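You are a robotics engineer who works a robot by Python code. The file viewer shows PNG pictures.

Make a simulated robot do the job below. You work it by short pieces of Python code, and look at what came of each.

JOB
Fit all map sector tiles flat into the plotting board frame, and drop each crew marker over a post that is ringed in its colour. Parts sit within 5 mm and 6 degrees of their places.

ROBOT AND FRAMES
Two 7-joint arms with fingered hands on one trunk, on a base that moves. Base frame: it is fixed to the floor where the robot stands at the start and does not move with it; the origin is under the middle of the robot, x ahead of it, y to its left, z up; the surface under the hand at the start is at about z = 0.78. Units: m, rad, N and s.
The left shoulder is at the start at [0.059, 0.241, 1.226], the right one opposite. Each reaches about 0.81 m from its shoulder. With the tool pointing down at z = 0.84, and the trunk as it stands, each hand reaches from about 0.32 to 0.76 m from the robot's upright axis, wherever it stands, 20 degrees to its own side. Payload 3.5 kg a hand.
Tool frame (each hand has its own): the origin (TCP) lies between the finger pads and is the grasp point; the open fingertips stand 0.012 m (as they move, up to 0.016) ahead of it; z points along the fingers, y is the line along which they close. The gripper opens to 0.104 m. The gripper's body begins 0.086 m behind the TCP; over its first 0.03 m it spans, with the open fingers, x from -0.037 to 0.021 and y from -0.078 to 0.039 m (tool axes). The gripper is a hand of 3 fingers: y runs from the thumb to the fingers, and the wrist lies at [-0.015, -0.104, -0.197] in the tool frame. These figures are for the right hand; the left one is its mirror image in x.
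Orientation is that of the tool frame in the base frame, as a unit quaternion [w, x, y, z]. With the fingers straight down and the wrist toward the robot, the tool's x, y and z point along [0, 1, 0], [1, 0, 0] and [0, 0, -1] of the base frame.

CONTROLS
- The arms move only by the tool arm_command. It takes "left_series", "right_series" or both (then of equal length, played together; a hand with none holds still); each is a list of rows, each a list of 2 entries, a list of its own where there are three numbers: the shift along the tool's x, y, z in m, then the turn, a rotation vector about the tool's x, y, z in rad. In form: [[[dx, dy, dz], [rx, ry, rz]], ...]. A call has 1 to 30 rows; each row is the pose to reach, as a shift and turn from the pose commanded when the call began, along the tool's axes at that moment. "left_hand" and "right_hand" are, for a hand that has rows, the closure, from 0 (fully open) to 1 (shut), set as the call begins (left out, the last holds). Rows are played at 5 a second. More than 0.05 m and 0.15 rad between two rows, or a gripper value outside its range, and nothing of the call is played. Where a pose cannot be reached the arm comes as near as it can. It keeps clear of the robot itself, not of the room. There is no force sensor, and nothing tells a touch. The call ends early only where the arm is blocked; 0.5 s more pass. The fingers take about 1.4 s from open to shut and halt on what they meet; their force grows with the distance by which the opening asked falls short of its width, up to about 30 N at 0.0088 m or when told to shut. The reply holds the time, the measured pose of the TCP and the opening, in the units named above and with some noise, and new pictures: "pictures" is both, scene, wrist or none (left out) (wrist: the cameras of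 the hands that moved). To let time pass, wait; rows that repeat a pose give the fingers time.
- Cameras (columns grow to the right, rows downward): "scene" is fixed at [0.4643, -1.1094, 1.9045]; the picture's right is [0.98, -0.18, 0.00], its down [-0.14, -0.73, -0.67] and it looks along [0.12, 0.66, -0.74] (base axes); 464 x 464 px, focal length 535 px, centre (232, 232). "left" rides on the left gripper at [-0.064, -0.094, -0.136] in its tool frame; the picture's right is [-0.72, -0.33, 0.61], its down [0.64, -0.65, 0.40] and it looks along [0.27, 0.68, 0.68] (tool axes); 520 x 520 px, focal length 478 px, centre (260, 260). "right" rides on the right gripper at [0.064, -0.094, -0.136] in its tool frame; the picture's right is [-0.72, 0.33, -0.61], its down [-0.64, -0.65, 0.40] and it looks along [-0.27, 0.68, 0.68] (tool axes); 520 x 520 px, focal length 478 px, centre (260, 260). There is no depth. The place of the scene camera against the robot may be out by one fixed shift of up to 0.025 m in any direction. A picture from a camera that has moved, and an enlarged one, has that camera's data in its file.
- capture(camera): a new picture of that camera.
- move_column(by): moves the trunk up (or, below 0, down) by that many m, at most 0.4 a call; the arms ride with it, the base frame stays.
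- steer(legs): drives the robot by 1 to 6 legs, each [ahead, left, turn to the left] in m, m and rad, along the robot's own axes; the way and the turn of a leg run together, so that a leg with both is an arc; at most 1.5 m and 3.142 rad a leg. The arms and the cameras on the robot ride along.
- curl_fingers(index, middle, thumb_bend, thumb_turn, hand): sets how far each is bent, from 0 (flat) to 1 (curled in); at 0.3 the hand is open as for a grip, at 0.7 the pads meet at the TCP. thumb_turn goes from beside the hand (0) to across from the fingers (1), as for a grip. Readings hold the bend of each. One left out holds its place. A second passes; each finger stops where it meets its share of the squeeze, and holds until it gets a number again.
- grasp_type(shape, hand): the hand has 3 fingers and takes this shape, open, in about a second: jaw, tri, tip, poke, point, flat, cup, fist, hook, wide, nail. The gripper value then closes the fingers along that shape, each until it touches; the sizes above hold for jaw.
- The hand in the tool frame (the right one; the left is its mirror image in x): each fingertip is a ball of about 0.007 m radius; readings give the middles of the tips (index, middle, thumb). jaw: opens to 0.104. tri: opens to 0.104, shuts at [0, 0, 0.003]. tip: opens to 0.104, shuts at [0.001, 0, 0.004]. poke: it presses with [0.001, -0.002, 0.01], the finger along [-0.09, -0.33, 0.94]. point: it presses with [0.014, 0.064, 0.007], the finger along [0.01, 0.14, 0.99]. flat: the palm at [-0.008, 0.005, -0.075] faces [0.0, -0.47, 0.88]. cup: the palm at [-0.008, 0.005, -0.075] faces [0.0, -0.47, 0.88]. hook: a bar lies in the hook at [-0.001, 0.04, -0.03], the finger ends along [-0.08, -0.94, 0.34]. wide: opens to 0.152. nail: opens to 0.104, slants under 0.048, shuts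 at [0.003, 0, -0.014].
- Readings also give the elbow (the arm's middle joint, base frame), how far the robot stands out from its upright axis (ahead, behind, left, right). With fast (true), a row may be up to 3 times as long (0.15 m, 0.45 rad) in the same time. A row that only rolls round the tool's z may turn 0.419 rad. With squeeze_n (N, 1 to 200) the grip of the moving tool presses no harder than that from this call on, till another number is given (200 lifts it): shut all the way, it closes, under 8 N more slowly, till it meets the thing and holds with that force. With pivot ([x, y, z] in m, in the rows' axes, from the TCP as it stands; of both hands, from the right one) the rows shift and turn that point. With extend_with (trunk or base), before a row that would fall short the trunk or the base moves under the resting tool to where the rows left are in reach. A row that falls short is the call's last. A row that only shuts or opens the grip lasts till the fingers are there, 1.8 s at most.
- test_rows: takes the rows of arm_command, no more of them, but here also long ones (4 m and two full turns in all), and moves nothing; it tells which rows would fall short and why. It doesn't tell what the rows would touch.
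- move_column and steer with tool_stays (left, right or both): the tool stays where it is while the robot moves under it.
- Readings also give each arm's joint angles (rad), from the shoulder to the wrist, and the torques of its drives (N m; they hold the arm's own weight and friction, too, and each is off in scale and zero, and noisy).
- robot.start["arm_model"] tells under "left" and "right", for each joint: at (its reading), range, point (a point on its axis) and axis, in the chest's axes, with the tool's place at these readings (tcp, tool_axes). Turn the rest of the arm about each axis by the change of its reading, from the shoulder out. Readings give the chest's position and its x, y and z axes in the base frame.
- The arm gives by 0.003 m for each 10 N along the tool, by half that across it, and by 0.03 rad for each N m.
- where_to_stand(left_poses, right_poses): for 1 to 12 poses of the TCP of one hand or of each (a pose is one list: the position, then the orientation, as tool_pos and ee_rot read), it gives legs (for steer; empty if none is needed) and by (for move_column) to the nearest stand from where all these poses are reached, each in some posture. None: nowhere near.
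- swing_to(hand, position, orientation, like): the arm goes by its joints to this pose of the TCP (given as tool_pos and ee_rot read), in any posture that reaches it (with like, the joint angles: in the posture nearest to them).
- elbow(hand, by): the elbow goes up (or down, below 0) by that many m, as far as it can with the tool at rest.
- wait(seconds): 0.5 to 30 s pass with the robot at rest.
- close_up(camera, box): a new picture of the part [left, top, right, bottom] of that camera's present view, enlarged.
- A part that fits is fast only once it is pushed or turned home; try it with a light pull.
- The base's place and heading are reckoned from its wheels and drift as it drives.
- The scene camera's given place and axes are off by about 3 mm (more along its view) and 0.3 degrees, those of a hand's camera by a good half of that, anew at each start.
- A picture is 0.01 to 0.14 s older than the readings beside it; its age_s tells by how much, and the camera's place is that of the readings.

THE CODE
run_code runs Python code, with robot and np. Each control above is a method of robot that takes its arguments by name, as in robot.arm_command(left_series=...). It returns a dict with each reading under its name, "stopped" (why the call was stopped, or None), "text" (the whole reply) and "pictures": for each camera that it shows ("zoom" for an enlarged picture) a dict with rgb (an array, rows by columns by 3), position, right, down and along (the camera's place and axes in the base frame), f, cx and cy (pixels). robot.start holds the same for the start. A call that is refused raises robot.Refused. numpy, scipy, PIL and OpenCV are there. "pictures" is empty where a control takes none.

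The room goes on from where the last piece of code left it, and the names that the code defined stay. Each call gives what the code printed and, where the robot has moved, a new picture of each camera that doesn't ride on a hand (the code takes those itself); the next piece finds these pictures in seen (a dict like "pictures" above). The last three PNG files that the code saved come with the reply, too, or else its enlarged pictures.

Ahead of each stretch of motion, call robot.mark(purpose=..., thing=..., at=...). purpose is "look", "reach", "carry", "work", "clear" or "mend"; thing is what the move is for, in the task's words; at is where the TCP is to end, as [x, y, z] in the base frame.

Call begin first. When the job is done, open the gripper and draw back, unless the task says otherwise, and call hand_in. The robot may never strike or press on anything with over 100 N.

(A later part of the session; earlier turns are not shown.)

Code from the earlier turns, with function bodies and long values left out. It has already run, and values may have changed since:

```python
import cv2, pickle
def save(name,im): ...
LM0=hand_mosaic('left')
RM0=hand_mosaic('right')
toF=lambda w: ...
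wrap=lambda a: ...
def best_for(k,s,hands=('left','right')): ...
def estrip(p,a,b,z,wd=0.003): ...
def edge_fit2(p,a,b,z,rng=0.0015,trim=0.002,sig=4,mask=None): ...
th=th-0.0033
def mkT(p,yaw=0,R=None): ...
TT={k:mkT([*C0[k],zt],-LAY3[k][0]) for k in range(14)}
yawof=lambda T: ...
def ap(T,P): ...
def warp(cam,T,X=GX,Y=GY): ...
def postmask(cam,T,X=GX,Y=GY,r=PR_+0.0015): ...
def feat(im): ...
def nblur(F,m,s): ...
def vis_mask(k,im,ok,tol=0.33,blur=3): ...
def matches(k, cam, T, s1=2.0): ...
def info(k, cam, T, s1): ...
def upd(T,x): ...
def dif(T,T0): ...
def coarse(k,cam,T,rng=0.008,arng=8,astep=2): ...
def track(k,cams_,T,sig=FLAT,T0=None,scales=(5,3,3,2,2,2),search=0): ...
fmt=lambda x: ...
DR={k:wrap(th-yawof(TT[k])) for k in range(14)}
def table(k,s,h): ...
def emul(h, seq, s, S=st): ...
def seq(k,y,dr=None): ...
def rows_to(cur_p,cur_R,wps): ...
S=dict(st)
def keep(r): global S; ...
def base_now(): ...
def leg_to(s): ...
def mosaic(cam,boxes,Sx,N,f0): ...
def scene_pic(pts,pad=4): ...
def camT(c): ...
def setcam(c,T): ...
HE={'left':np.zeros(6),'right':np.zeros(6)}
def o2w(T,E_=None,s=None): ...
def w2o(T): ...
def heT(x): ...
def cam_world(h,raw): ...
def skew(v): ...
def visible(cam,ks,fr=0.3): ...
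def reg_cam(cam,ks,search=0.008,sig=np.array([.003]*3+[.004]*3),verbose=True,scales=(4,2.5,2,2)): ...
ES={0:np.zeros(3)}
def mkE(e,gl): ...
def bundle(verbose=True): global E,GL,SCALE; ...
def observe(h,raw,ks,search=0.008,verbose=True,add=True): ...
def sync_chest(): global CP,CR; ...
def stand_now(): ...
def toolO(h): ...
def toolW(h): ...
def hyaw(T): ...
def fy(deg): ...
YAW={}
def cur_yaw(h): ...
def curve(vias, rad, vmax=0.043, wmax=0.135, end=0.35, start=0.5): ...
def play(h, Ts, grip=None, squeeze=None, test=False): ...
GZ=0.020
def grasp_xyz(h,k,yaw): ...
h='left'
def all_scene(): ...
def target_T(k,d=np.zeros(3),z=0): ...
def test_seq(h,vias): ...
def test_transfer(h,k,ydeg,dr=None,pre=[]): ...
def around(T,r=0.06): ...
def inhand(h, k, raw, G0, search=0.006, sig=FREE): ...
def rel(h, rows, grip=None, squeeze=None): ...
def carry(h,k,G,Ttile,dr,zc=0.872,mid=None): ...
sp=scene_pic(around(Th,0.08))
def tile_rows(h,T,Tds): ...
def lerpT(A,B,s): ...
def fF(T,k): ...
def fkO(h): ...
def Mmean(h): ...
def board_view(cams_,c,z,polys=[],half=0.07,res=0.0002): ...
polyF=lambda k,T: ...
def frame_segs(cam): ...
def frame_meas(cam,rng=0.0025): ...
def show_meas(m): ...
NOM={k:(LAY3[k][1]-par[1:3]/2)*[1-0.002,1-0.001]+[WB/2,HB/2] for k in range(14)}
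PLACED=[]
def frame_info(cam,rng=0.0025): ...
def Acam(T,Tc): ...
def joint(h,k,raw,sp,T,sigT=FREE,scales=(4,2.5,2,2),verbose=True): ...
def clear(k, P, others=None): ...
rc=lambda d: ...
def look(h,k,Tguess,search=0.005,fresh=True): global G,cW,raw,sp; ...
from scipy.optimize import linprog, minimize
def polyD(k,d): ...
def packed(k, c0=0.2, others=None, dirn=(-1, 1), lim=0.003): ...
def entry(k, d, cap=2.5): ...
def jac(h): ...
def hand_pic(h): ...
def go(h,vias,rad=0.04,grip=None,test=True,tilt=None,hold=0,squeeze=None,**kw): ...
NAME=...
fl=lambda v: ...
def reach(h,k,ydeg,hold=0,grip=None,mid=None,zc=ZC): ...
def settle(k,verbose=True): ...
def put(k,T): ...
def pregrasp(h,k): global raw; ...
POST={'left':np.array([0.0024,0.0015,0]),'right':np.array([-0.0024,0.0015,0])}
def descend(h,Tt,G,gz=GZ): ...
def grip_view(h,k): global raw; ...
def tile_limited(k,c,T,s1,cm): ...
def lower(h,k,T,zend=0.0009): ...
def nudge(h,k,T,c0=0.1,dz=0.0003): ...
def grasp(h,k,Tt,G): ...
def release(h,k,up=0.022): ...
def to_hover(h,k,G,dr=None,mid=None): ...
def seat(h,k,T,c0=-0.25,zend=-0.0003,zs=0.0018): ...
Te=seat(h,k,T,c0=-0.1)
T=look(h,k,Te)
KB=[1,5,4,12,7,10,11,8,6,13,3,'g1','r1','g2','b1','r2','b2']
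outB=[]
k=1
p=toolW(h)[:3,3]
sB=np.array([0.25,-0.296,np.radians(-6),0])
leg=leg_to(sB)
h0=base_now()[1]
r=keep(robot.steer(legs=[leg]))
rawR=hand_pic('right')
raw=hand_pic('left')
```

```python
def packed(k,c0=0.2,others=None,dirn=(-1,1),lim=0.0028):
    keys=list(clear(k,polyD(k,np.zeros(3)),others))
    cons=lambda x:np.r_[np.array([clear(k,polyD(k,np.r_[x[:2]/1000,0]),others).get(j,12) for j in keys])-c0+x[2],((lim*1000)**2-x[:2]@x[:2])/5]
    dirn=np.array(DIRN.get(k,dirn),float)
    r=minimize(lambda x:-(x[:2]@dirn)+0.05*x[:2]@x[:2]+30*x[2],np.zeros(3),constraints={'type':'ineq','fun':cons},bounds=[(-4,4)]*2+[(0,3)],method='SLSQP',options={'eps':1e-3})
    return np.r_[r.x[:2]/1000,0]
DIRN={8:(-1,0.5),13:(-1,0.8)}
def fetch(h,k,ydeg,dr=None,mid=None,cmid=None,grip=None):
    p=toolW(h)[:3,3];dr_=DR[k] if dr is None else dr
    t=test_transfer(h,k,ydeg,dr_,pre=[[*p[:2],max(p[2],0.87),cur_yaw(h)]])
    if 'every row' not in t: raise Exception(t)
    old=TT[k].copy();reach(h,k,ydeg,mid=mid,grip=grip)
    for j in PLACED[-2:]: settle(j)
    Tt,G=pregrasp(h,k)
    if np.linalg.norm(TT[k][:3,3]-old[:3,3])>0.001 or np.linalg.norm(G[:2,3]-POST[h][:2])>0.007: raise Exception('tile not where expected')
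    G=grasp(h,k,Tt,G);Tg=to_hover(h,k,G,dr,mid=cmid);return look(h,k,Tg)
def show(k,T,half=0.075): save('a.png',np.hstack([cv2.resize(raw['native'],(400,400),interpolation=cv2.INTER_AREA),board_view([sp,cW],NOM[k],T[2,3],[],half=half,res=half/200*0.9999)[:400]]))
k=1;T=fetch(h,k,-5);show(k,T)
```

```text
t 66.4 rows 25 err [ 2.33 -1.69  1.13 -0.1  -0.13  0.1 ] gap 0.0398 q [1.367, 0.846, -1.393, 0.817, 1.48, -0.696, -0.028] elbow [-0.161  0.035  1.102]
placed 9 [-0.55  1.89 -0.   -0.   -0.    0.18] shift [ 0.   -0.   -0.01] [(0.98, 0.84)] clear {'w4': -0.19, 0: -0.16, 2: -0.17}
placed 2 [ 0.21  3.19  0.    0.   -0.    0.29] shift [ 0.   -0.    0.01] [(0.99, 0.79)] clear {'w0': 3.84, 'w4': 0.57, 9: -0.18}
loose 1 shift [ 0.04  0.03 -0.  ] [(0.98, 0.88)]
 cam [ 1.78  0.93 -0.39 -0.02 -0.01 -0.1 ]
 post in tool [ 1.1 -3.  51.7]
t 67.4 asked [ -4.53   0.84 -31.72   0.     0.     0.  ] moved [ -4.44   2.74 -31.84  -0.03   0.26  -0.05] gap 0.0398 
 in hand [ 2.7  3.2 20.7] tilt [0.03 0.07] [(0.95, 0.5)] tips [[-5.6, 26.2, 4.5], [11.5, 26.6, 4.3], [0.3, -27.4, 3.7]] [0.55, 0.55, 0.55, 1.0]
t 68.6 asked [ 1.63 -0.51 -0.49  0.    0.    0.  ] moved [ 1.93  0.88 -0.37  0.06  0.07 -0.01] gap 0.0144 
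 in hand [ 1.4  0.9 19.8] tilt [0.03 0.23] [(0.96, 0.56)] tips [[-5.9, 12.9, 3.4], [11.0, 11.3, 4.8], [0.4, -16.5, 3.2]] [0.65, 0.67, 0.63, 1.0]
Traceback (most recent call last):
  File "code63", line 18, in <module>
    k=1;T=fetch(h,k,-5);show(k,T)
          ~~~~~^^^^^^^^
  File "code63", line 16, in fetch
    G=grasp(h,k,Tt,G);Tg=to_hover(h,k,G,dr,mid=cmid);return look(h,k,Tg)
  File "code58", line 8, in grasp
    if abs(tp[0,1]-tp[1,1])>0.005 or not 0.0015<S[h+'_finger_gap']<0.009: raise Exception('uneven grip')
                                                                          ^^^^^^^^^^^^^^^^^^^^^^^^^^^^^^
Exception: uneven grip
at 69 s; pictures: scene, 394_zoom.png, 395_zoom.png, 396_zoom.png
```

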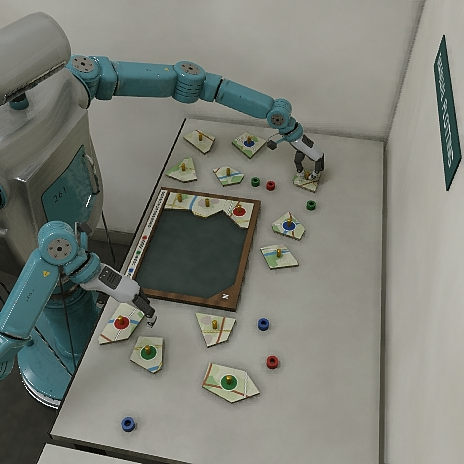

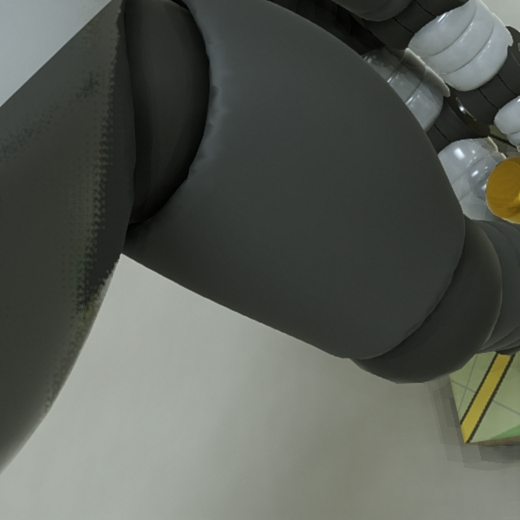

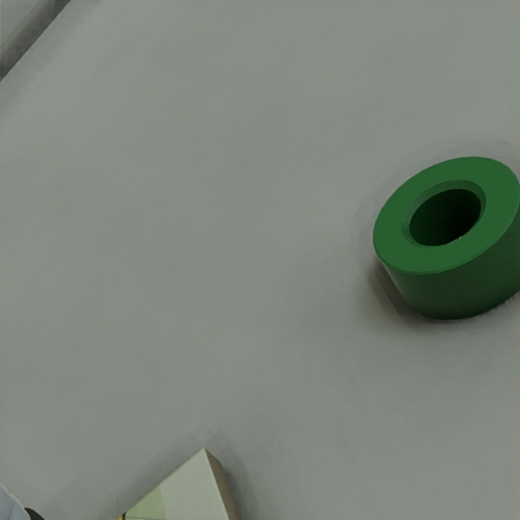

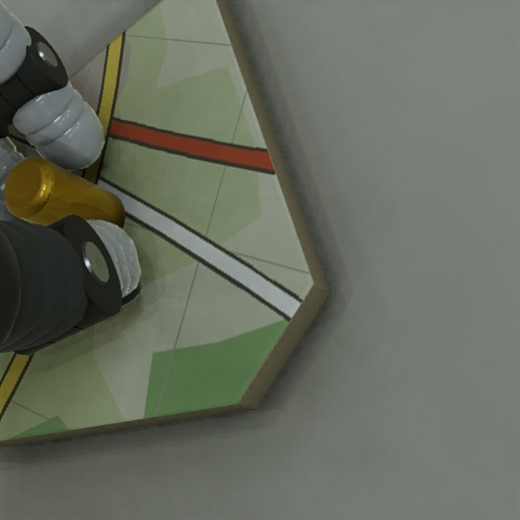

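```python
def close_on(h,k,d):
    if np.linalg.norm(d)<0.0015: rel(h,[np.zeros(6)],grip=0.985,squeeze=12)
    else: rel(h,[np.r_[d*s,0,0,0] for s in (0.9,1,1,1,1,1,1,1)],grip=0.985,squeeze=12)
    G=grip_view(h,k);tp=np.array(S[h+'_fingertips'])
    if abs(tp[0,1]-tp[1,1])>0.005 or not 0.0015<S[h+'_finger_gap']<0.009: raise Exception('uneven grip')
    return G
def grasp(h,k,Tt,G):
    descend(h,Tt,G);G=grip_view(h,k)
    e=G[:3,3]-POST[h]-[0,0,GZ]
    if abs(e[0])>0.004 or abs(e[1])>0.005 or abs(e[2])>0.004: raise Exception('post off %s'%e)
    return close_on(h,k,toolW(h)[:3,:3]@(e*[1,0.7,0.7]))
save('a.png',raw['native'])
G=close_on(h,k,np.zeros(3));Tg=to_hover(h,k,G);T=look(h,k,Tg);show(k,T)
```

```text
t 69.6 asked [0. 0. 0. 0. 0. 0.] moved [ 0.4   0.6  -0.05  0.01  0.12 -0.04] gap 0.0053 
 in hand [ 0.6  0.6 19.1] tilt [0.03 1.29] [(0.95, 0.61)] tips [[-6.1, 9.2, 3.1], [11.0, 4.9, 3.3], [-0.8, -10.3, 2.4]] [0.69, 0.71, 0.67, 1.0]
pack [-0.5  1.4  0. ] entry [2.1 1.1 0. ] 2.5
t 72.4 rows 12 err [-0.33 -3.05  0.05  0.25  0.1   0.05] gap 0.0037 q [1.361, 0.618, -1.672, 1.993, 0.712, -1.88, 2.323] elbow [-0.103  0.064  1.081]
 cam [-0.86 -0.31  0.4   0.04 -0.04 -0.08] {0: (0.92, 0.4), 9: (0.91, 0.29), 'held': (0.94, 0.61), 'scene': (0.92, 0.65)} {8: 0.02, 3: -0.02, 7: -0.08} sd [0.08 0.21 0.24 0.13 0.17 0.12]
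 in hand [ 0.2 -0.  19.8] tips [[-6.6, 8.7], [10.9, 4.8], [-0.5, -10.6]] 
 tile [ 5.95  1.05 14.73 -2.99 -3.19 -5.67] clear {0: 1.83, 9: 2.71}
at 72 s; pictures: scene, a.png
```

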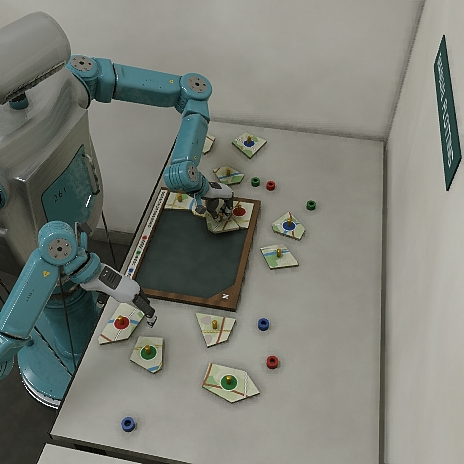

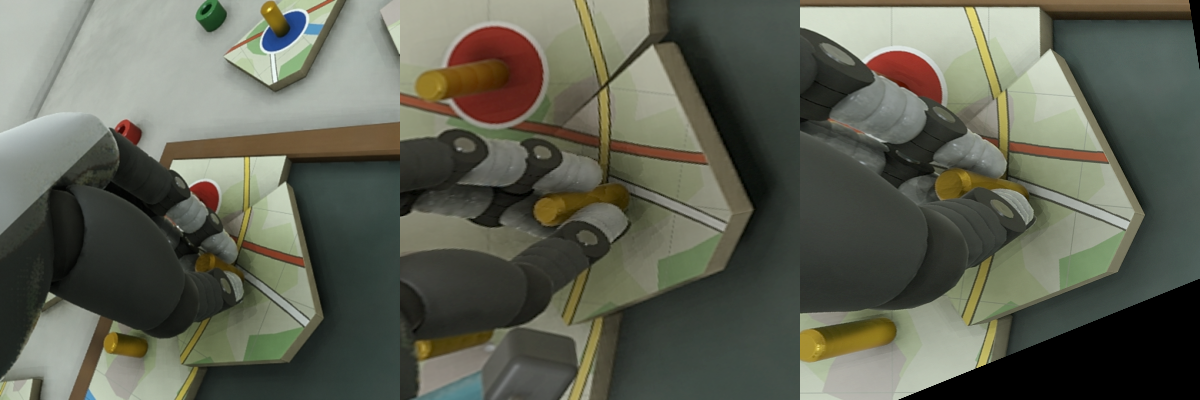

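```python
def place(h,k,T,c0=0.0):
    save('a.png',raw['native'])
    Te=lower(h,k,T,zend=0.002);T=look(h,k,Te);f=fF(T,k)
    if f[2]>5.5 or max(abs(f[3:5]))>2.5: show(k,T);print('NOT IN');return T
    Te=seat(h,k,T,c0=c0);T=look(h,k,Te);show(k,T);return T
def seat(h,k,T,c0=0.0,zend=-0.0004,zs=0.0018):
    d=packed(k,c0);Ta=target_T(k,d,zs);Te=target_T(k,d,zend);print('to',np.round(d*1000,2))
    rel(h,tile_rows(h,T,[lerpT(T,Ta,0.8),Ta,Te]));return Te
T=place(h,k,T)
```

```text
entry [2.1 1.1 0. ] 2.5
t 73.6 asked [  0.14   2.9  -12.73   1.83  -3.97   5.67] moved [ -0.94   5.49 -12.59   1.74  -3.87   5.45] gap 0.0027 
 cam [-0.48 -1.43  0.78  0.05  0.02 -0.13] {0: (0.97, 0.43), 9: (0.97, 0.37), 'held': (0.93, 0.62), 'scene': (0.93, 0.6)} {8: -0.02, 3: -0.05, 7: -0.08} sd [0.09 0.21 0.24 0.15 0.17 0.12]
 in hand [ 0.4 -0.  19.8] tips [[-5.8, 8.8], [10.5, 4.1], [0.1, -10.0]] 
 tile [ 0.64 -0.15  3.17  1.15  1.27  0.92] clear {0: 1.48, 9: 0.24}
to [-0.73  1.63  0.  ]
t 74.4 asked [ 2.67  0.86 -3.56 -0.75  1.54 -0.92] moved [ 2.64  0.22 -3.33 -0.99  1.35 -0.84] gap 0.0027 
 cam [-0.55 -0.89  0.4  -0.01  0.1  -0.14] {0: (0.97, 0.43), 9: (0.97, 0.34), 'held': (0.94, 0.61), 'scene': (0.93, 0.61)} {8: -0.02, 3: -0.03, 7: -0.06} sd [0.09 0.21 0.23 0.15 0.17 0.12]
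 in hand [ 0.6 -0.  19.6] tips [[-5.8, 8.8], [10.5, 4.1], [0.1, -10.0]] 
 tile [-0.82  1.95  0.15 -0.1  -0.03  0.05] clear {0: -0.32, 9: 0.94}
at 74 s; pictures: scene, a.png
```

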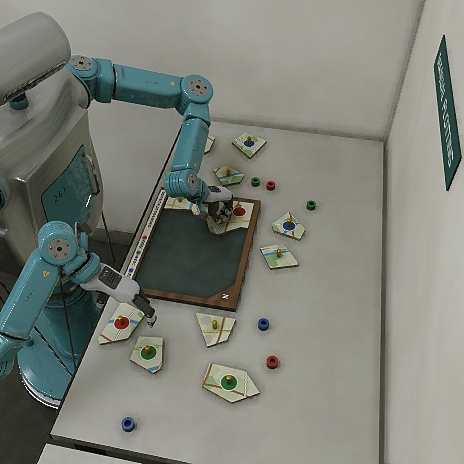

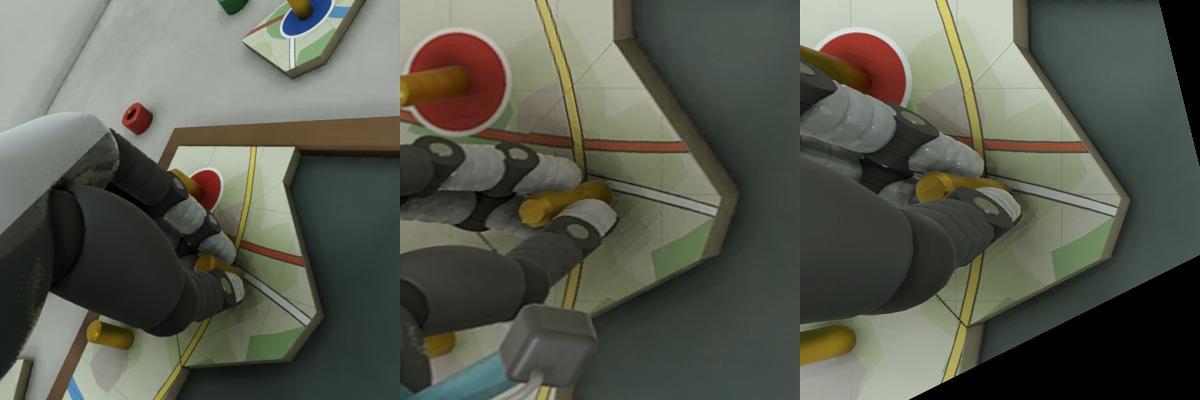

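```python
ERR={'left':np.zeros(3),'right':np.zeros(3)}
_play=play;_rel=rel
def play(h,Ts,grip=None,squeeze=None,test=False):
    r=_play(h,Ts,grip,squeeze,test);ERR[h]=toolW(h)[:3,3]-Ts[-1][:3,3];return r
def rel(h,rows,grip=None,squeeze=None):
    e=np.r_[0.7*ERR[h],0,0,0];ERR[h]=np.zeros(3)
    return _rel(h,[np.array(r,float)+e for r in rows],grip,squeeze)
save('a.png',raw['native'])
put(1,T);table(5,stand_now(),'left');print(test_transfer(h,5,100,DR[5]-2*np.pi,pre=[[*toolW(h)[:2,3],0.87,cur_yaw(h)]]))
release(h,1);k=5;T=fetch(h,k,100,DR[5]-2*np.pi);show(k,T)
```

```text
5 left 128 [(-170, 0.09), (-160, 0.19), (-150, 0.11)]
5 left -232 [(30, 0.14), (40, 0.18), (50, 0.2), (60, 0.26), (70, 0.26), (80, 0.2), (90, 0.16), (100, 0.14), (110, 0.12), (120, 0.1), (130, 0.12), (140, 0.07)]
every row is in reach
t 76.9 asked [ 0.  0. 22.  0.  0.  0.] moved [ 1.62 -1.78 22.77  0.09  0.2   0.06] gap 0.0379 
t 79.8 rows 13 err [-0.82  1.61 -1.5  -0.18  0.04  0.23] gap 0.0379 q [1.529, 1.726, -1.922, 2.133, 0.834, -1.576, 2.433] elbow [-0.279 -0.184  1.173]
placed 2 [ 0.15  3.    0.    0.   -0.    0.21] shift [-0.16  0.13 -0.08] [(0.99, 0.79)] clear {'w0': 3.69, 'w4': 0.57, 9: 0.06}
placed 1 [ 0.21  2.61  0.   -0.    0.   -0.06] shift [ 0.22 -1.19 -0.12] [(0.98, 0.82)] clear {0: 0.07, 9: 2.08}
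loose 5 shift [ 0.01  0.05 -0.01] [(0.96, 0.86)]
 cam [-0.78  0.29  0.87  0.01 -0.   -0.07]
 post in tool [-0.1 -1.2 50.1]
t 80.9 asked [  1.29  -2.15 -31.15   0.     0.     0.  ] moved [ -0.75  -4.15 -31.41   0.09  -0.06  -0.02] gap 0.0379 
 in hand [ 2.   3.8 19. ] tilt [-0.21 -0.25] [(0.89, 0.55)] tips [[-6.4, 27.3, 3.8], [10.7, 26.4, 3.3], [0.1, -28.1, 3.2]] [0.55, 0.55, 0.56, 1.0]
t 83.0 asked [0.73 1.51 0.72 0.   0.   0.  ] moved [ 1.15  1.54  1.32  0.06 -0.03  0.02] gap 0.0025 
 in hand [ 5.1  0.9 19.6] tilt [0.02 0.28] [(0.88, 0.54)] tips [[-5.6, 0.5, 2.7], [11.8, 9.4, 3.9], [-1.2, -9.4, 1.9]] [0.72, 0.67, 0.68, 1.0]
Traceback (most recent call last):
  File "code66", line 10, in <module>
    release(h,1);k=5;T=fetch(h,k,100,DR[5]-2*np.pi);show(k,T)
                       ~~~~~^^^^^^^^^^^^^^^^^^^^^^^
  File "code63", line 16, in fetch
    G=grasp(h,k,Tt,G);Tg=to_hover(h,k,G,dr,mid=cmid);return look(h,k,Tg)
  File "code64", line 11, in grasp
    return close_on(h,k,toolW(h)[:3,:3]@(e*[1,0.7,0.7]))
  File "code64", line 5, in close_on
    if abs(tp[0,1]-tp[1,1])>0.005 or not 0.0015<S[h+'_finger_gap']<0.009: raise Exception('uneven grip')
                                                                          ^^^^^^^^^^^^^^^^^^^^^^^^^^^^^^
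Exception: uneven grip
at 83 s; pictures: scene, a.png
```

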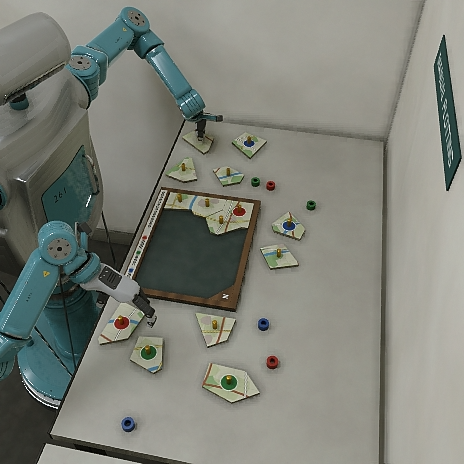

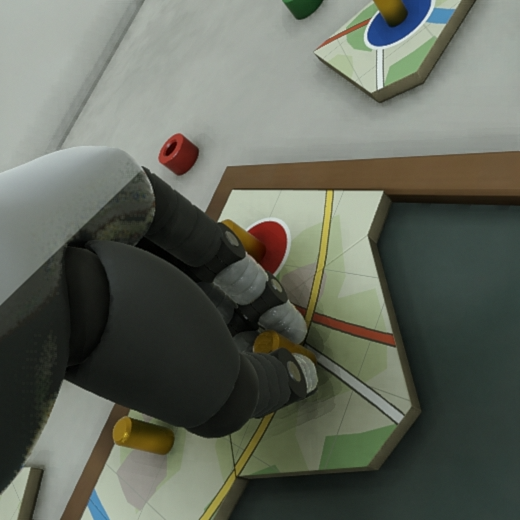

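```python
def close_on(h,k,d):
    if np.linalg.norm(d)<0.0015: ERR[h]*=0;rel(h,[np.zeros(6)],grip=0.985,squeeze=12)
    else: rel(h,[np.r_[d*s,0,0,0] for s in (0.9,1,1,1,1,1,1,1)],grip=0.985,squeeze=12)
    G=grip_view(h,k);tp=np.array(S[h+'_fingertips'])
    if abs(tp[0,1]-tp[1,1])>0.013 or not 0.001<S[h+'_finger_gap']<0.009 or abs(G[0,3]-POST[h][0])>0.004: raise Exception('uneven grip')
    return G
G=grip_view(h,k);settle(5)
Tg=to_hover(h,k,G,wrap(th-yawof(toolW(h)@G))-2*np.pi);T=look(h,k,Tg);show(k,T)
```

```text
in hand [ 5.2  1.  19.7] tilt [0.01 0.19] [(0.88, 0.54)] tips [[-5.6, 0.5, 2.7], [11.8, 9.4, 3.9], [-1.2, -9.4, 1.9]] [0.72, 0.67, 0.68, 1.0]
loose 5 shift [-3.43  0.09  1.36] [(0.95, 0.72)]
pack [0.8 0.4 0. ] entry [ 4.9 -1.7  0. ] 2.5
t 90.7 rows 34 err [ 0.15 -0.67 -3.04  0.39 -0.11 -0.04] gap 0.0 q [1.461, 0.456, -1.621, 1.051, 2.1, -1.388, -1.749] elbow [-0.058  0.088  1.1  ]
 cam [ 0.04 -0.29  1.29  0.22  0.06 -0.11] {1: (0.96, 0.44), 'held': (0.85, 0.5), 'scene': (0.91, 0.55)} {0: 0.07, 1: -0.04, 7: -0.04} sd [0.08 0.13 0.16 0.21 0.22 0.11]
 in hand [ 6.1 -0.4 20.7] tips [[-5.3, -2.8], [9.7, 9.4], [-0.4, -8.0]] 
 tile [ 5.35 -0.1  11.83  2.03 -0.22 -3.97] clear {'w3': -3.19, 0: 7.63, 1: 2.25}
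at 91 s; pictures: scene, a.png
```

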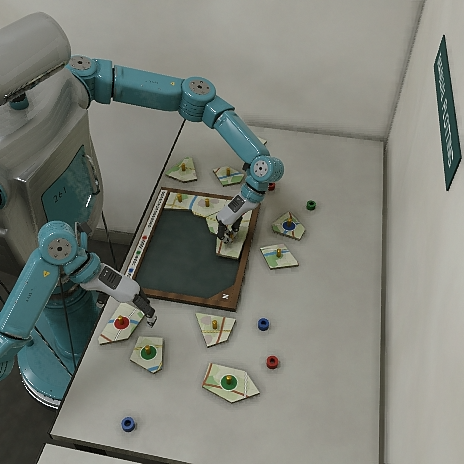

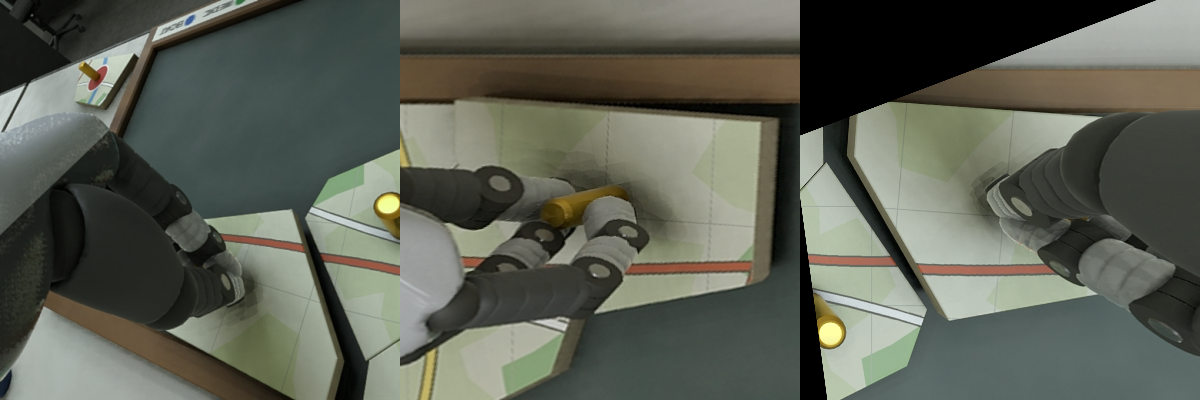

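```python
def seat(h,k,T,c0=0.0,zend=-0.0004,zs=0.0018,d=None):
    d=packed(k,c0) if d is None else d;Ta=target_T(k,d,zs);Te=target_T(k,d,zend);print('to',np.round(d*1000,2))
    rel(h,tile_rows(h,T,[lerpT(T,Ta,0.7),Ta,Te]));return Te
def place(h,k,T,c0=0.0,d=None):
    save('a.png',raw['native'])
    Te=lower(h,k,T,zend=0.002);T=look(h,k,Te);f=fF(T,k)
    if f[2]>5.5 or max(abs(f[3:5]))>2.5: show(k,T);print('NOT IN');return T
    Te=seat(h,k,T,c0=c0,d=d);T=look(h,k,Te);show(k,T);return T
T=place(h,k,T,d=np.array([-0.0008,0.0005,0]))
```

```text
entry [ 4.9 -1.7  0. ] 2.5
t 91.9 asked [ -0.95   0.07 -11.8    0.96   1.8    3.97] moved [ 0.12 -0.12 -9.05  0.74  1.67  4.02] gap 0.0 
 cam [-0.5   0.86  0.63  0.17 -0.05 -0.05] {1: (0.96, 0.44), 'held': (0.83, 0.47), 'scene': (0.91, 0.53)} {0: 0.06, 1: -0.02, 7: -0.04} sd [0.08 0.13 0.15 0.21 0.22 0.11]
 in hand [ 6.1 -0.4 20.6] tips [[-5.3, -2.8], [9.7, 9.4], [-0.4, -8.0]] 
 tile [ 4.67 -0.83  1.48  0.49 -0.17 -0.03] clear {'w3': 1.61, 0: 5.88, 1: 2.87}
to [-0.8  0.5  0. ]
t 93.0 asked [ 3.42  4.45 -1.85  0.34  0.39  0.03] moved [ 2.65  5.5  -0.67 -0.06  0.48  0.07] gap 0.0 
 cam [ 0.29 -0.96  0.55  0.24 -0.09 -0.31] {1: (0.89, 0.48), 'held': (0.87, 0.47), 'scene': (0.91, 0.52)} {0: 0.06, 1: -0.05, 7: -0.02} sd [0.08 0.13 0.15 0.2  0.22 0.11]
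 in hand [ 5.6 -0.4 20.6] tips [[-5.5, -2.4], [9.7, 9.4], [-0.9, -8.9]] 
 tile [-0.29  0.39  0.56  0.46 -0.22  0.49] clear {'w3': -0.09, 0: 0.63, 1: -0.95}
at 93 s; pictures: scene, a.png
```

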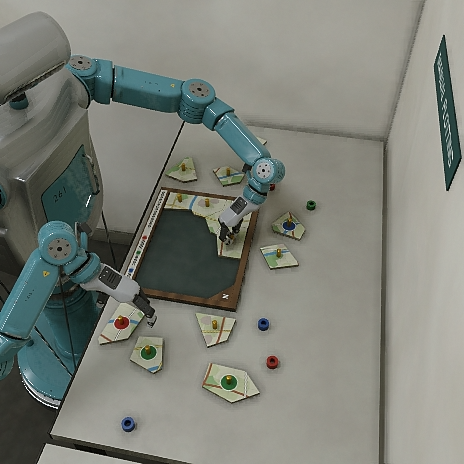

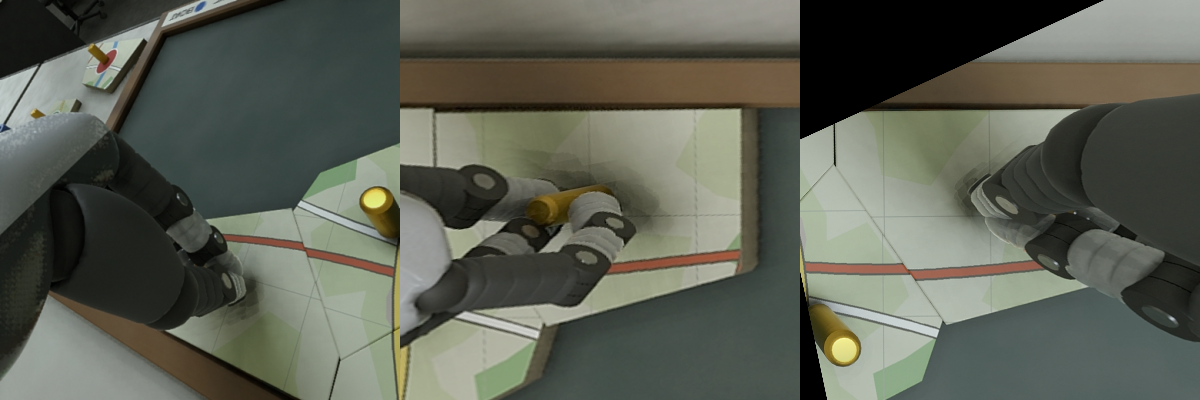

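```python
save('a.png',raw['native'])
put(5,T);table(4,stand_now(),'left');table(7,stand_now(),'left')
release(h,5);k=4;T=fetch(h,k,-135);show(k,T)
```

```text
4 left 90 [(-180, 0.24), (-170, 0.34), (-160, 0.38), (-150, 0.43), (-140, 0.46), (-130, 0.35), (-120, 0.24), (-110, 0.15), (-100, 0.08), (-60, 0.06), (-50, 0.07), (-40, 0.09), (-30, 0.1), (160, 0.07), (170, 0.17)]
7 left -130 [(-70, 0.11), (-60, 0.41), (-50, 0.49), (-40, 0.54), (-30, 0.63), (-20, 0.66), (-10, 0.76), (0, 0.79), (10, 0.85), (20, 0.84), (30, 0.78), (40, 0.73), (50, 0.62), (60, 0.56), (70, 0.38)]
t 95.5 asked [ 0.  0. 22.  0.  0.  0.] moved [ 1.39  1.27 20.29 -0.07 -0.05  0.03] gap 0.0395 
t 97.9 rows 10 err [-1.58 -0.38  0.81  0.1   0.07 -0.06] gap 0.039 q [1.443, 1.121, -1.634, 1.251, 2.094, -1.602, -2.196] elbow [-0.219 -0.022  1.13 ]
placed 1 [-0.58  1.62  0.   -0.    0.    0.59] shift [-0.62  1.09  0.65] [(0.98, 0.82)] clear {0: -0.35, 9: 0.73, 5: 0.63}
placed 5 [-0.59  0.46 -0.    0.   -0.    0.37] shift [ 0.19  0.26 -0.12] [(0.98, 0.84)] clear {'w3': -0.05, 0: 0.39, 1: 0.36}
loose 4 shift [0.   0.05 0.01] [(0.94, 0.83)]
 cam [-0.12  0.28  1.36  0.06 -0.01 -0.11]
 post in tool [ 2.9 -0.4 53.7]
t 98.9 asked [  0.78   0.11 -33.13   0.     0.     0.  ] moved [  1.38   0.99 -32.23   0.18  -0.01   0.05] gap 0.039 
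 in hand [ 3.4  0.9 21.1] tilt [-0.23 -0.08] [(0.94, 0.38)] tips [[-6.5, 26.3, 4.2], [10.9, 27.9, 4.5], [-0.2, -28.3, 2.8]] [0.55, 0.55, 0.55, 1.0]
t 101.0 asked [0. 0. 0. 0. 0. 0.] moved [ 0.23  0.03  0.17  0.05  0.07 -0.04] gap 0.0018 
 in hand [ 5.3  0.7 20.7] tilt [-0.17  0.32] [(0.96, 0.48)] tips [[-6.0, -0.7, 3.2], [11.5, 10.1, 4.5], [-2.3, -8.8, 2.7]] [0.72, 0.68, 0.68, 1.0]
pack [-1.3  1.8  0. ] entry [0.7 0.4 0. ] 2.5
t 104.7 rows 15 err [-0.17 -0.11  0.98  0.23 -0.04 -0.12] gap 0.0 q [1.293, 1.084, -1.707, 2.335, 0.576, -0.871, 0.855] elbow [-0.215 -0.019  1.102]
reading vs camera [-1.98 -2.95 -0.62 -0.05 -0.05  0.02]
 cam [-0.97 -1.23 -0.81  0.04 -0.12 -0.28] {0: (0.92, 0.42), 1: (0.96, 0.24), 'held': (0.97, 0.34), 'scene': (0.96, 0.36)} {1: 0.02, 2: -0.07, 3: -0.02, 7: -0.06} sd [0.12 0.17 0.23 0.36 0.38 0.23]
 in hand [ 6.6 -0.7 21.9] tips [[-5.7, -1.8], [10.7, 8.7], [0.8, -11.2]] 
 tile [ 2.07 -0.16 14.13  1.61  0.46 -6.32] clear {9: 2.02, 1: 0.87}
at 105 s; pictures: scene, a.png
```

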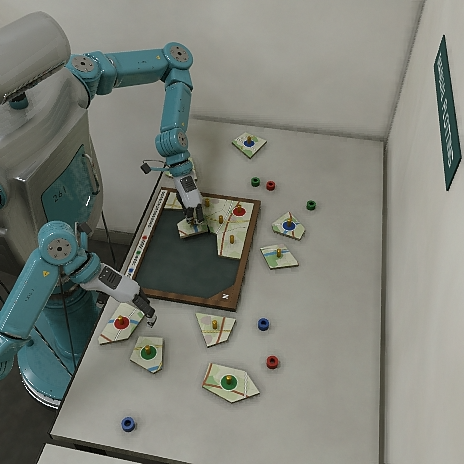

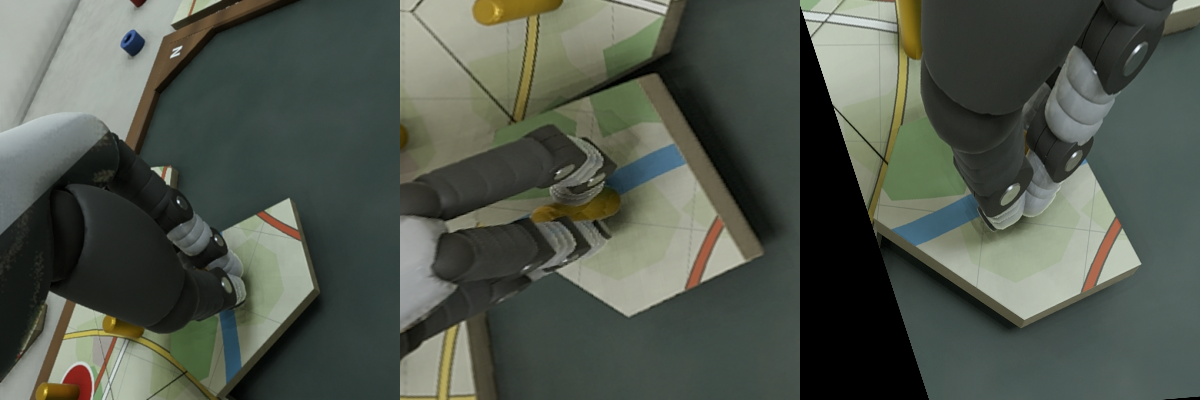

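```python
POST={'left':np.array([0.0016,0.0015,0]),'right':np.array([-0.0016,0.0015,0])}
T=place(h,k,T,c0=0.1)
```

```text
entry [0.7 0.4 0. ] 2.5
t 105.8 asked [  1.81   0.46 -11.33   0.18   1.66   6.32] moved [  2.6    2.42 -10.06   0.28   1.59   6.45] gap 0.0 
 cam [-0.9  -0.91 -0.03 -0.03 -0.1   0.03] {0: (0.98, 0.49), 9: (0.94, 0.15), 1: (0.75, 0.26), 'held': (0.96, 0.42), 'scene': (0.99, 0.36)} {2: -0.06, 3: -0.01, 7: -0.07} sd [0.11 0.15 0.2  0.3  0.33 0.2 ]
 in hand [ 6.6 -0.8 21.6] tips [[-5.7, -1.8], [10.7, 8.7], [0.8, -11.2]] 
 tile [-1.59 -0.25  3.96  0.    0.47  0.15] clear {9: 0.45, 1: 2.14}
to [-1.48  2.02  0.  ]
t 106.9 asked [ 2.12 -0.78 -4.32 -0.43  0.18 -0.15] moved [ 3.17 -1.28 -3.66 -0.63  0.15 -0.08] gap 0.0 
 cam [-0.78 -0.44 -1.47 -0.   -0.16  0.03] {0: (0.98, 0.48), 9: (0.97, 0.13), 1: (0.81, 0.27), 'held': (0.97, 0.35), 'scene': (0.99, 0.36)} {2: -0.06, 3: 0.01, 7: -0.09} sd [0.11 0.15 0.2  0.3  0.35 0.21]
 in hand [ 6.5 -1.  20.9] tips [[-5.7, -1.8], [10.9, 7.9], [0.8, -11.2]] 
 tile [-1.44  2.86  0.02  0.01  0.03  0.46] clear {9: -0.02, 1: -0.42}
at 107 s; pictures: scene, a.png
```

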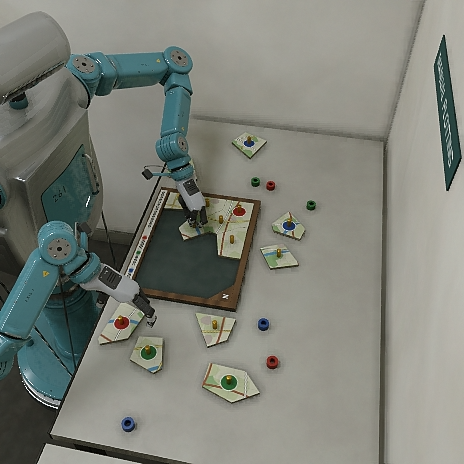

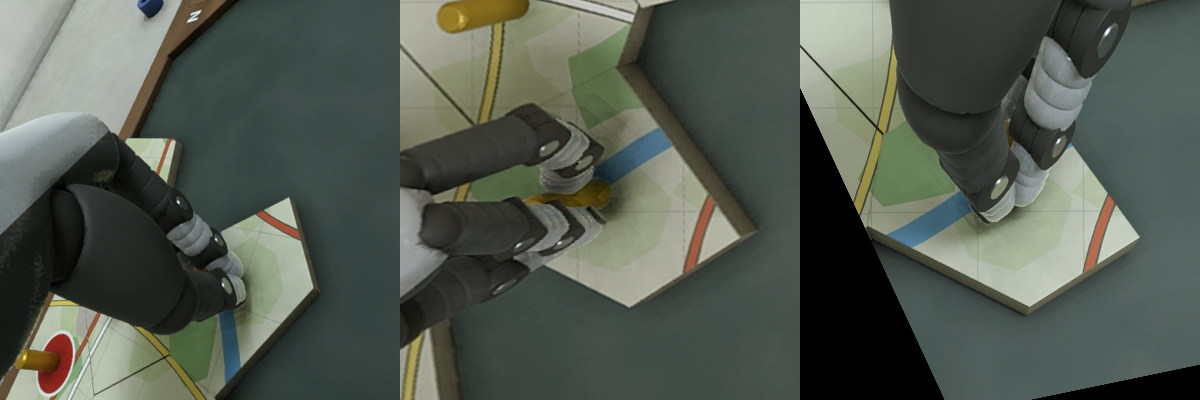

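```python
save('a.png',raw['native'])
put(4,T);release(h,4);k=7;T=fetch(h,k,-5);show(k,T)
```

```text
t 109.2 asked [ 0.  0. 22.  0.  0.  0.] moved [-1.57  0.35 21.19 -0.01 -0.08  0.17] gap 0.039 
t 111.5 rows 10 err [-0.08  1.43 -0.9  -0.1   0.38 -0.35] gap 0.0388 q [1.421, 0.714, -1.557, 1.351, 0.883, -0.876, 0.904] elbow [-0.131  0.055  1.103]
placed 5 [-0.58  0.46 -0.    0.   -0.    0.37] shift [-0.   -0.01  0.  ] [(0.98, 0.84)] clear {'w3': -0.05, 0: 0.41, 1: 0.37}
placed 4 [-1.53  2.65 -0.   -0.   -0.    0.14] shift [-0.15  0.16 -0.31] [(0.98, 0.8)] clear {9: -0.02, 1: -0.43}
loose 7 shift [ 0.   -0.02 -0.  ] [(0.99, 0.89)]
 cam [-0.71 -0.79 -0.44  0.01  0.01 -0.02]
 post in tool [ 2.3  1.8 49.8]
t 112.6 asked [  0.38   1.37 -30.46   0.     0.     0.  ] moved [ -0.38   1.37 -29.55   0.     0.08   0.07] gap 0.0388 
 in hand [ 0.5  1.8 20.1] tilt [-0.14 -0.19] [(0.98, 0.5)] tips [[-6.6, 26.6, 4.0], [10.7, 26.5, 3.5], [0.6, -28.0, 2.6]] [0.55, 0.55, 0.56, 1.0]
t 114.6 asked [0. 0. 0. 0. 0. 0.] moved [-1.08 -0.15  0.1  -0.14  0.03  0.04] gap 0.0004 
 in hand [ 0.4  3.1 19.7] tilt [-0.33  0.29] [(0.98, 0.61)] tips [[-5.5, 11.0, 4.7], [10.8, 5.8, 4.4], [-0.2, -8.1, 3.0]] [0.66, 0.7, 0.7, 1.0]
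Traceback (most recent call last):
  File "code71", line 2, in <module>
    put(4,T);release(h,4);k=7;T=fetch(h,k,-5);show(k,T)
                                ~~~~~^^^^^^^^
  File "code63", line 16, in fetch
    G=grasp(h,k,Tt,G);Tg=to_hover(h,k,G,dr,mid=cmid);return look(h,k,Tg)
  File "code64", line 11, in grasp
    return close_on(h,k,toolW(h)[:3,:3]@(e*[1,0.7,0.7]))
  File "code67", line 5, in close_on
    if abs(tp[0,1]-tp[1,1])>0.013 or not 0.001<S[h+'_finger_gap']<0.009 or abs(G[0,3]-POST[h][0])>0.004: raise Exception('uneven grip')
                                                                                                         ^^^^^^^^^^^^^^^^^^^^^^^^^^^^^^
Exception: uneven grip
at 115 s; pictures: scene, a.png
```

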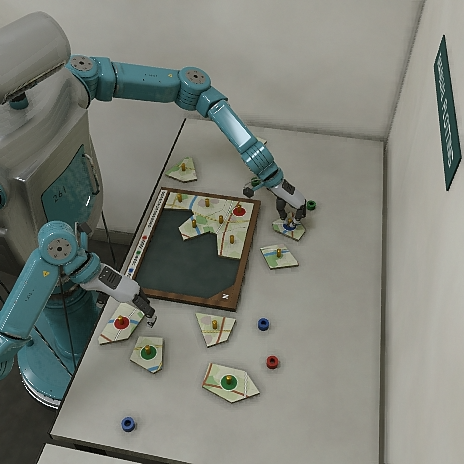

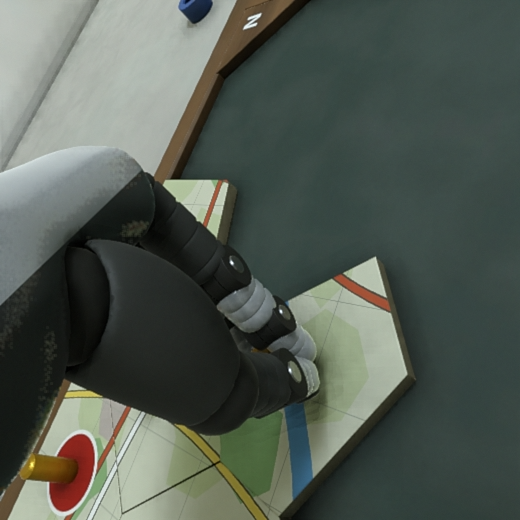

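```python
def close_on(h,k,d):
    if np.linalg.norm(d)<0.0015: ERR[h]*=0;rel(h,[np.zeros(6)],grip=0.985,squeeze=12)
    else: rel(h,[np.r_[d*s,0,0,0] for s in (0.9,1,1,1,1,1,1,1)],grip=0.985,squeeze=12)
    G=grip_view(h,k);tp=np.array(S[h+'_fingertips'])
    if abs(tp[0,1]-tp[1,1])>0.013 or S[h+'_finger_gap']>0.009 or abs(G[0,3]-POST[h][0])>0.0045: raise Exception('uneven grip')
    return G
save('a.png',raw['native'])
G=grip_view(h,k);settle(1)
Tg=to_hover(h,k,G);T=look(h,k,Tg);show(k,T)
```

```text
in hand [ 0.4  3.1 19.7] tilt [-0.33  0.28] [(0.98, 0.61)] tips [[-5.5, 11.0, 4.7], [10.8, 5.8, 4.4], [-0.2, -8.1, 3.0]] [0.66, 0.7, 0.7, 1.0]
placed 1 [-0.63  1.89  0.   -0.    0.    0.34] shift [ 0.27 -0.05 -0.24] [(0.98, 0.82)] clear {0: -0.38, 9: 1.01, 5: 0.35, 4: -0.03}
pack [-1.2  1.   0. ] entry [ 2.4 -0.3  0. ] 2.5
t 119.1 rows 20 err [-0.62 -1.05 -0.85  0.19  0.15  0.05] gap 0.0008 q [1.356, 0.63, -1.513, 1.529, 1.925, -1.234, -1.396] elbow [-0.109  0.063  1.081]
 cam [-0.23 -0.02  0.55  0.08 -0.1  -0.03] {1: (0.96, 0.14), 5: (0.85, 0.11), 4: (0.96, 0.47), 'held': (0.98, 0.46), 'scene': (0.99, 0.42)} {0: 0.12, 1: -0.08, 2: 0.01, 7: -0.09} sd [0.06 0.08 0.1  0.13 0.12 0.07]
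 in hand [ 0.6  2.8 19.8] tips [[-6.0, 11.6], [11.2, 5.3], [-0.7, -6.9]] 
 tile [ 4.2   0.01 14.29  4.9   1.59  3.76] clear {1: 5.52, 5: 0.56, 4: 2.14}
at 119 s; pictures: scene, a.png
```

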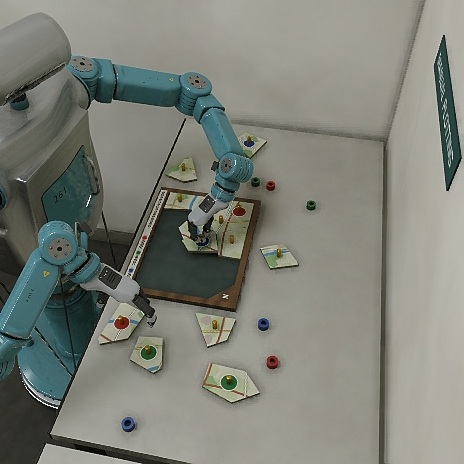

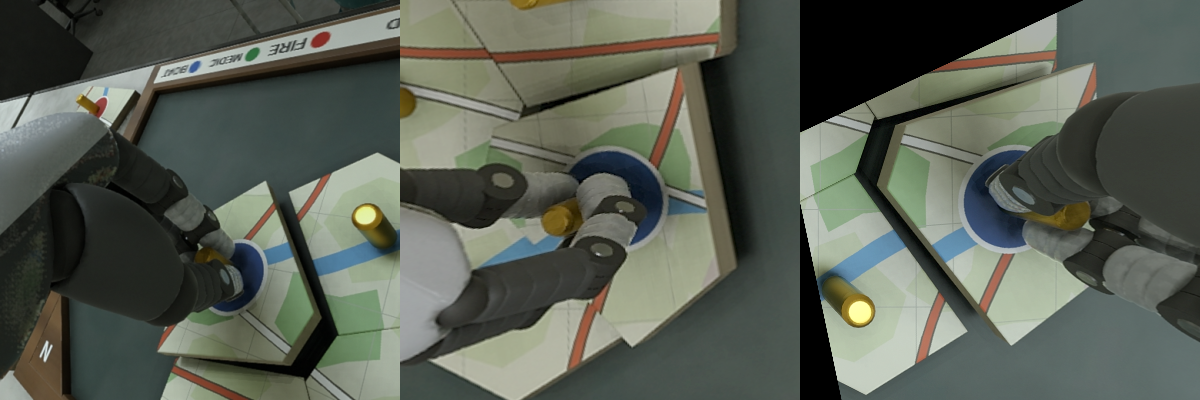

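```python
T=place(h,k,T,c0=0.2)
```

```text
entry [ 2.4 -0.3  0. ] 2.5
t 120.4 asked [  1.81   0.72 -13.16   0.37   5.13  -3.76] moved [  3.53   1.73 -12.03   0.3    5.05  -3.77] gap 0.0016 
reading vs camera [-2.88 -2.57 -1.42  0.05 -0.11  0.06]
 cam [ 0.23 -0.04 -0.05  0.12 -0.08 -0.02] {1: (0.97, 0.18), 5: (0.93, 0.12), 4: (0.96, 0.52), 'held': (0.98, 0.47), 'scene': (0.99, 0.44)} {0: 0.05, 1: -0.06, 2: 0.05} sd [0.06 0.08 0.09 0.13 0.13 0.07]
 in hand [ 0.4  2.4 19.6] tips [[-6.0, 11.6], [11.2, 5.3], [-0.9, -7.3]] 
 tile [2.44 0.43 1.43 0.17 1.44 0.05] clear {1: 4.45, 5: 1.83, 4: 3.0}
to [-1.44  1.06  0.  ]
t 121.3 asked [ 2.28  3.8  -1.9  -1.28  0.7  -0.05] moved [ 2.85  4.99 -1.8  -1.15  0.51 -0.  ] gap 0.0016 
 cam [ 0.18  0.1   0.32  0.04 -0.09 -0.05] {1: (0.96, 0.21), 5: (0.95, 0.15), 4: (0.96, 0.57), 'held': (0.98, 0.47), 'scene': (0.99, 0.45)} {0: 0.06, 1: -0.07, 2: 0.03} sd [0.06 0.08 0.09 0.12 0.12 0.07]
 in hand [ 0.5  2.3 19.6] tips [[-6.0, 11.6], [11.2, 5.3], [-1.2, -7.4]] 
 tile [-1.85  0.53  0.37  0.32  0.2  -0.03] clear {1: 0.34, 5: 0.59, 4: -0.48}
at 121 s; pictures: scene, a.png
```

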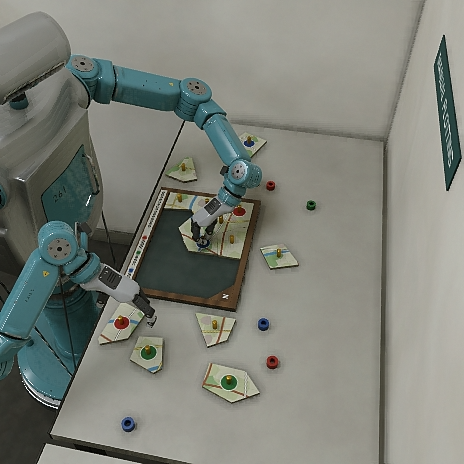

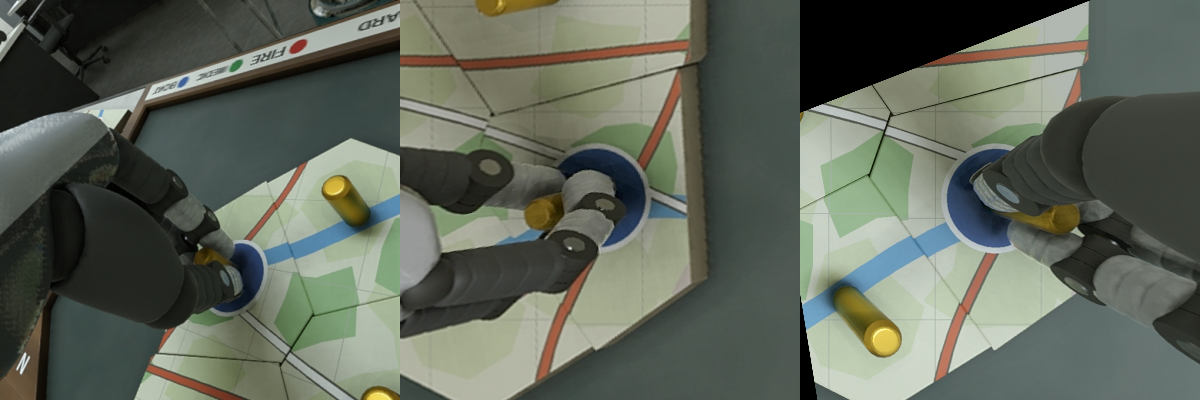

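```python
save('a.png',raw['native'])
put(7,T);s_=stand_now();table(6,s_,'left')
for j in (12,10,11,13): table(j,s_,'right')
print(test_transfer('left',6,-170,pre=[[*toolW(h)[:2,3],0.87,cur_yaw(h)]]))
release(h,7);reach(h,6,-170)
for j in (4,7): settle(j)
print(np.degrees(cur_yaw('right')-th-np.pi/2),toF(toolW('right')[:3,3]))
for yy in (0,10,20): print(yy,test_transfer('right',12,yy))
```

```text
6 left 97 [(-180, 0.38), (-170, 0.39), (-160, 0.32), (-150, 0.2), (-140, 0.11), (120, 0.09), (130, 0.14), (140, 0.22), (150, 0.31), (160, 0.37), (170, 0.31)]
12 right 83 [(-80, 0.06), (-60, 0.06), (-50, 0.08), (-40, 0.12), (-30, 0.18), (-20, 0.2), (-10, 0.2), (0, 0.23), (10, 0.3), (20, 0.3), (30, 0.25), (40, 0.2), (50, 0.13)]
10 right 89 [(-50, 0.11), (-40, 0.18), (-30, 0.27), (-20, 0.36), (-10, 0.45), (0, 0.54), (10, 0.57), (20, 0.53), (30, 0.49), (40, 0.43), (50, 0.37), (60, 0.3), (70, 0.23), (80, 0.16), (90, 0.09)]
11 right -87 [(20, 0.12), (30, 0.19), (40, 0.26), (50, 0.33), (60, 0.37)]
13 right 100 [(40, 0.14), (50, 0.25), (60, 0.36), (70, 0.36), (80, 0.3), (90, 0.26), (100, 0.23), (110, 0.19), (120, 0.11)]
every row is in reach
t 123.5 asked [ 0.  0. 22.  0.  0.  0.] moved [ 0.64  1.43 22.14  0.02 -0.08 -0.04] gap 0.0385 
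t 126.1 rows 11 err [ 0.24 -0.61 -1.95  0.12  0.57 -0.09] gap 0.0385 q [1.241, 1.391, -1.522, 1.93, 1.815, -1.66, -2.349] elbow [-0.261 -0.095  1.138]
placed 4 [-1.68  2.25 -0.   -0.   -0.    0.05] shift [-0.32  0.29 -0.09] [(0.98, 0.79)] clear {9: -0.12, 1: 0.22, 7: -0.05}
placed 7 [-2.08  0.33  0.   -0.    0.   -0.14] shift [-0.1   0.28 -0.1 ] [(0.99, 0.82)] clear {1: 0.18, 5: 0.67, 4: -0.43}
-6.251351373839005 [0.54947106 0.07784006]
0 every row is in reach
10 every row is in reach
20 every row is in reach
at 126 s; pictures: scene, a.png
```

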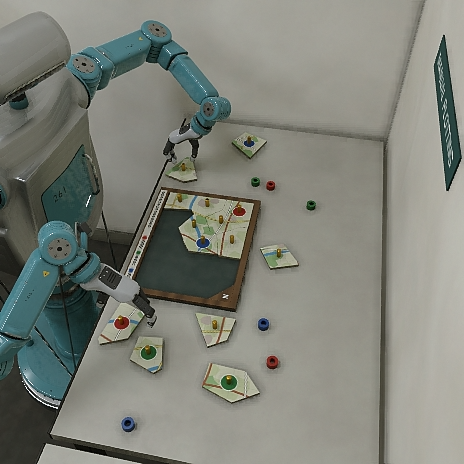

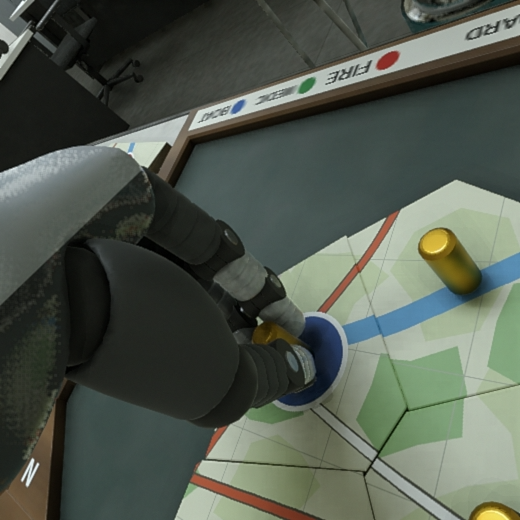

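```python
A=LM0['rgb'].astype(np.float32).mean(2);B=RM0['rgb'][:,::-1].astype(np.float32).mean(2)
hp=lambda I:np.log(cv2.GaussianBlur(I,(0,0),2)+15)-np.log(cv2.GaussianBlur(I,(0,0),10)+15)
A,B=hp(A),hp(B)
for nm,(x,y) in dict(index=(730,690),knuckle=(640,630),middle=(620,780),thumb=(1020,1400),palm=(420,520),root=(250,760)).items():
    C=cv2.matchTemplate(B[y-75:y+75,x-75:x+75],A[y-50:y+50,x-50:x+50],cv2.TM_CCOEFF_NORMED);i,j=np.unravel_index(C.argmax(),C.shape);print(nm,j-25,i-25,round(float(C.max()),2))
print(np.round(HE['left']*1000,1),np.round(HE['right']*1000,1))
save('a.png',cv2.resize(np.stack([LM0['rgb'][...,1],RM0['rgb'][:,::-1,1],RM0['rgb'][:,::-1,1]],-1),(520,520)))
```

```text
index -6 -1 0.72
knuckle -6 0 0.89
middle -6 0 0.97
thumb -16 -5 0.81
palm -7 1 0.98
root -9 -1 0.95
[-0.1  1.  -0.3 -0.1  0.5  2.7] [-1.1  0.8 -1.1 -0.4 -1.3  0.6]
at 126 s; pictures: a.png
```

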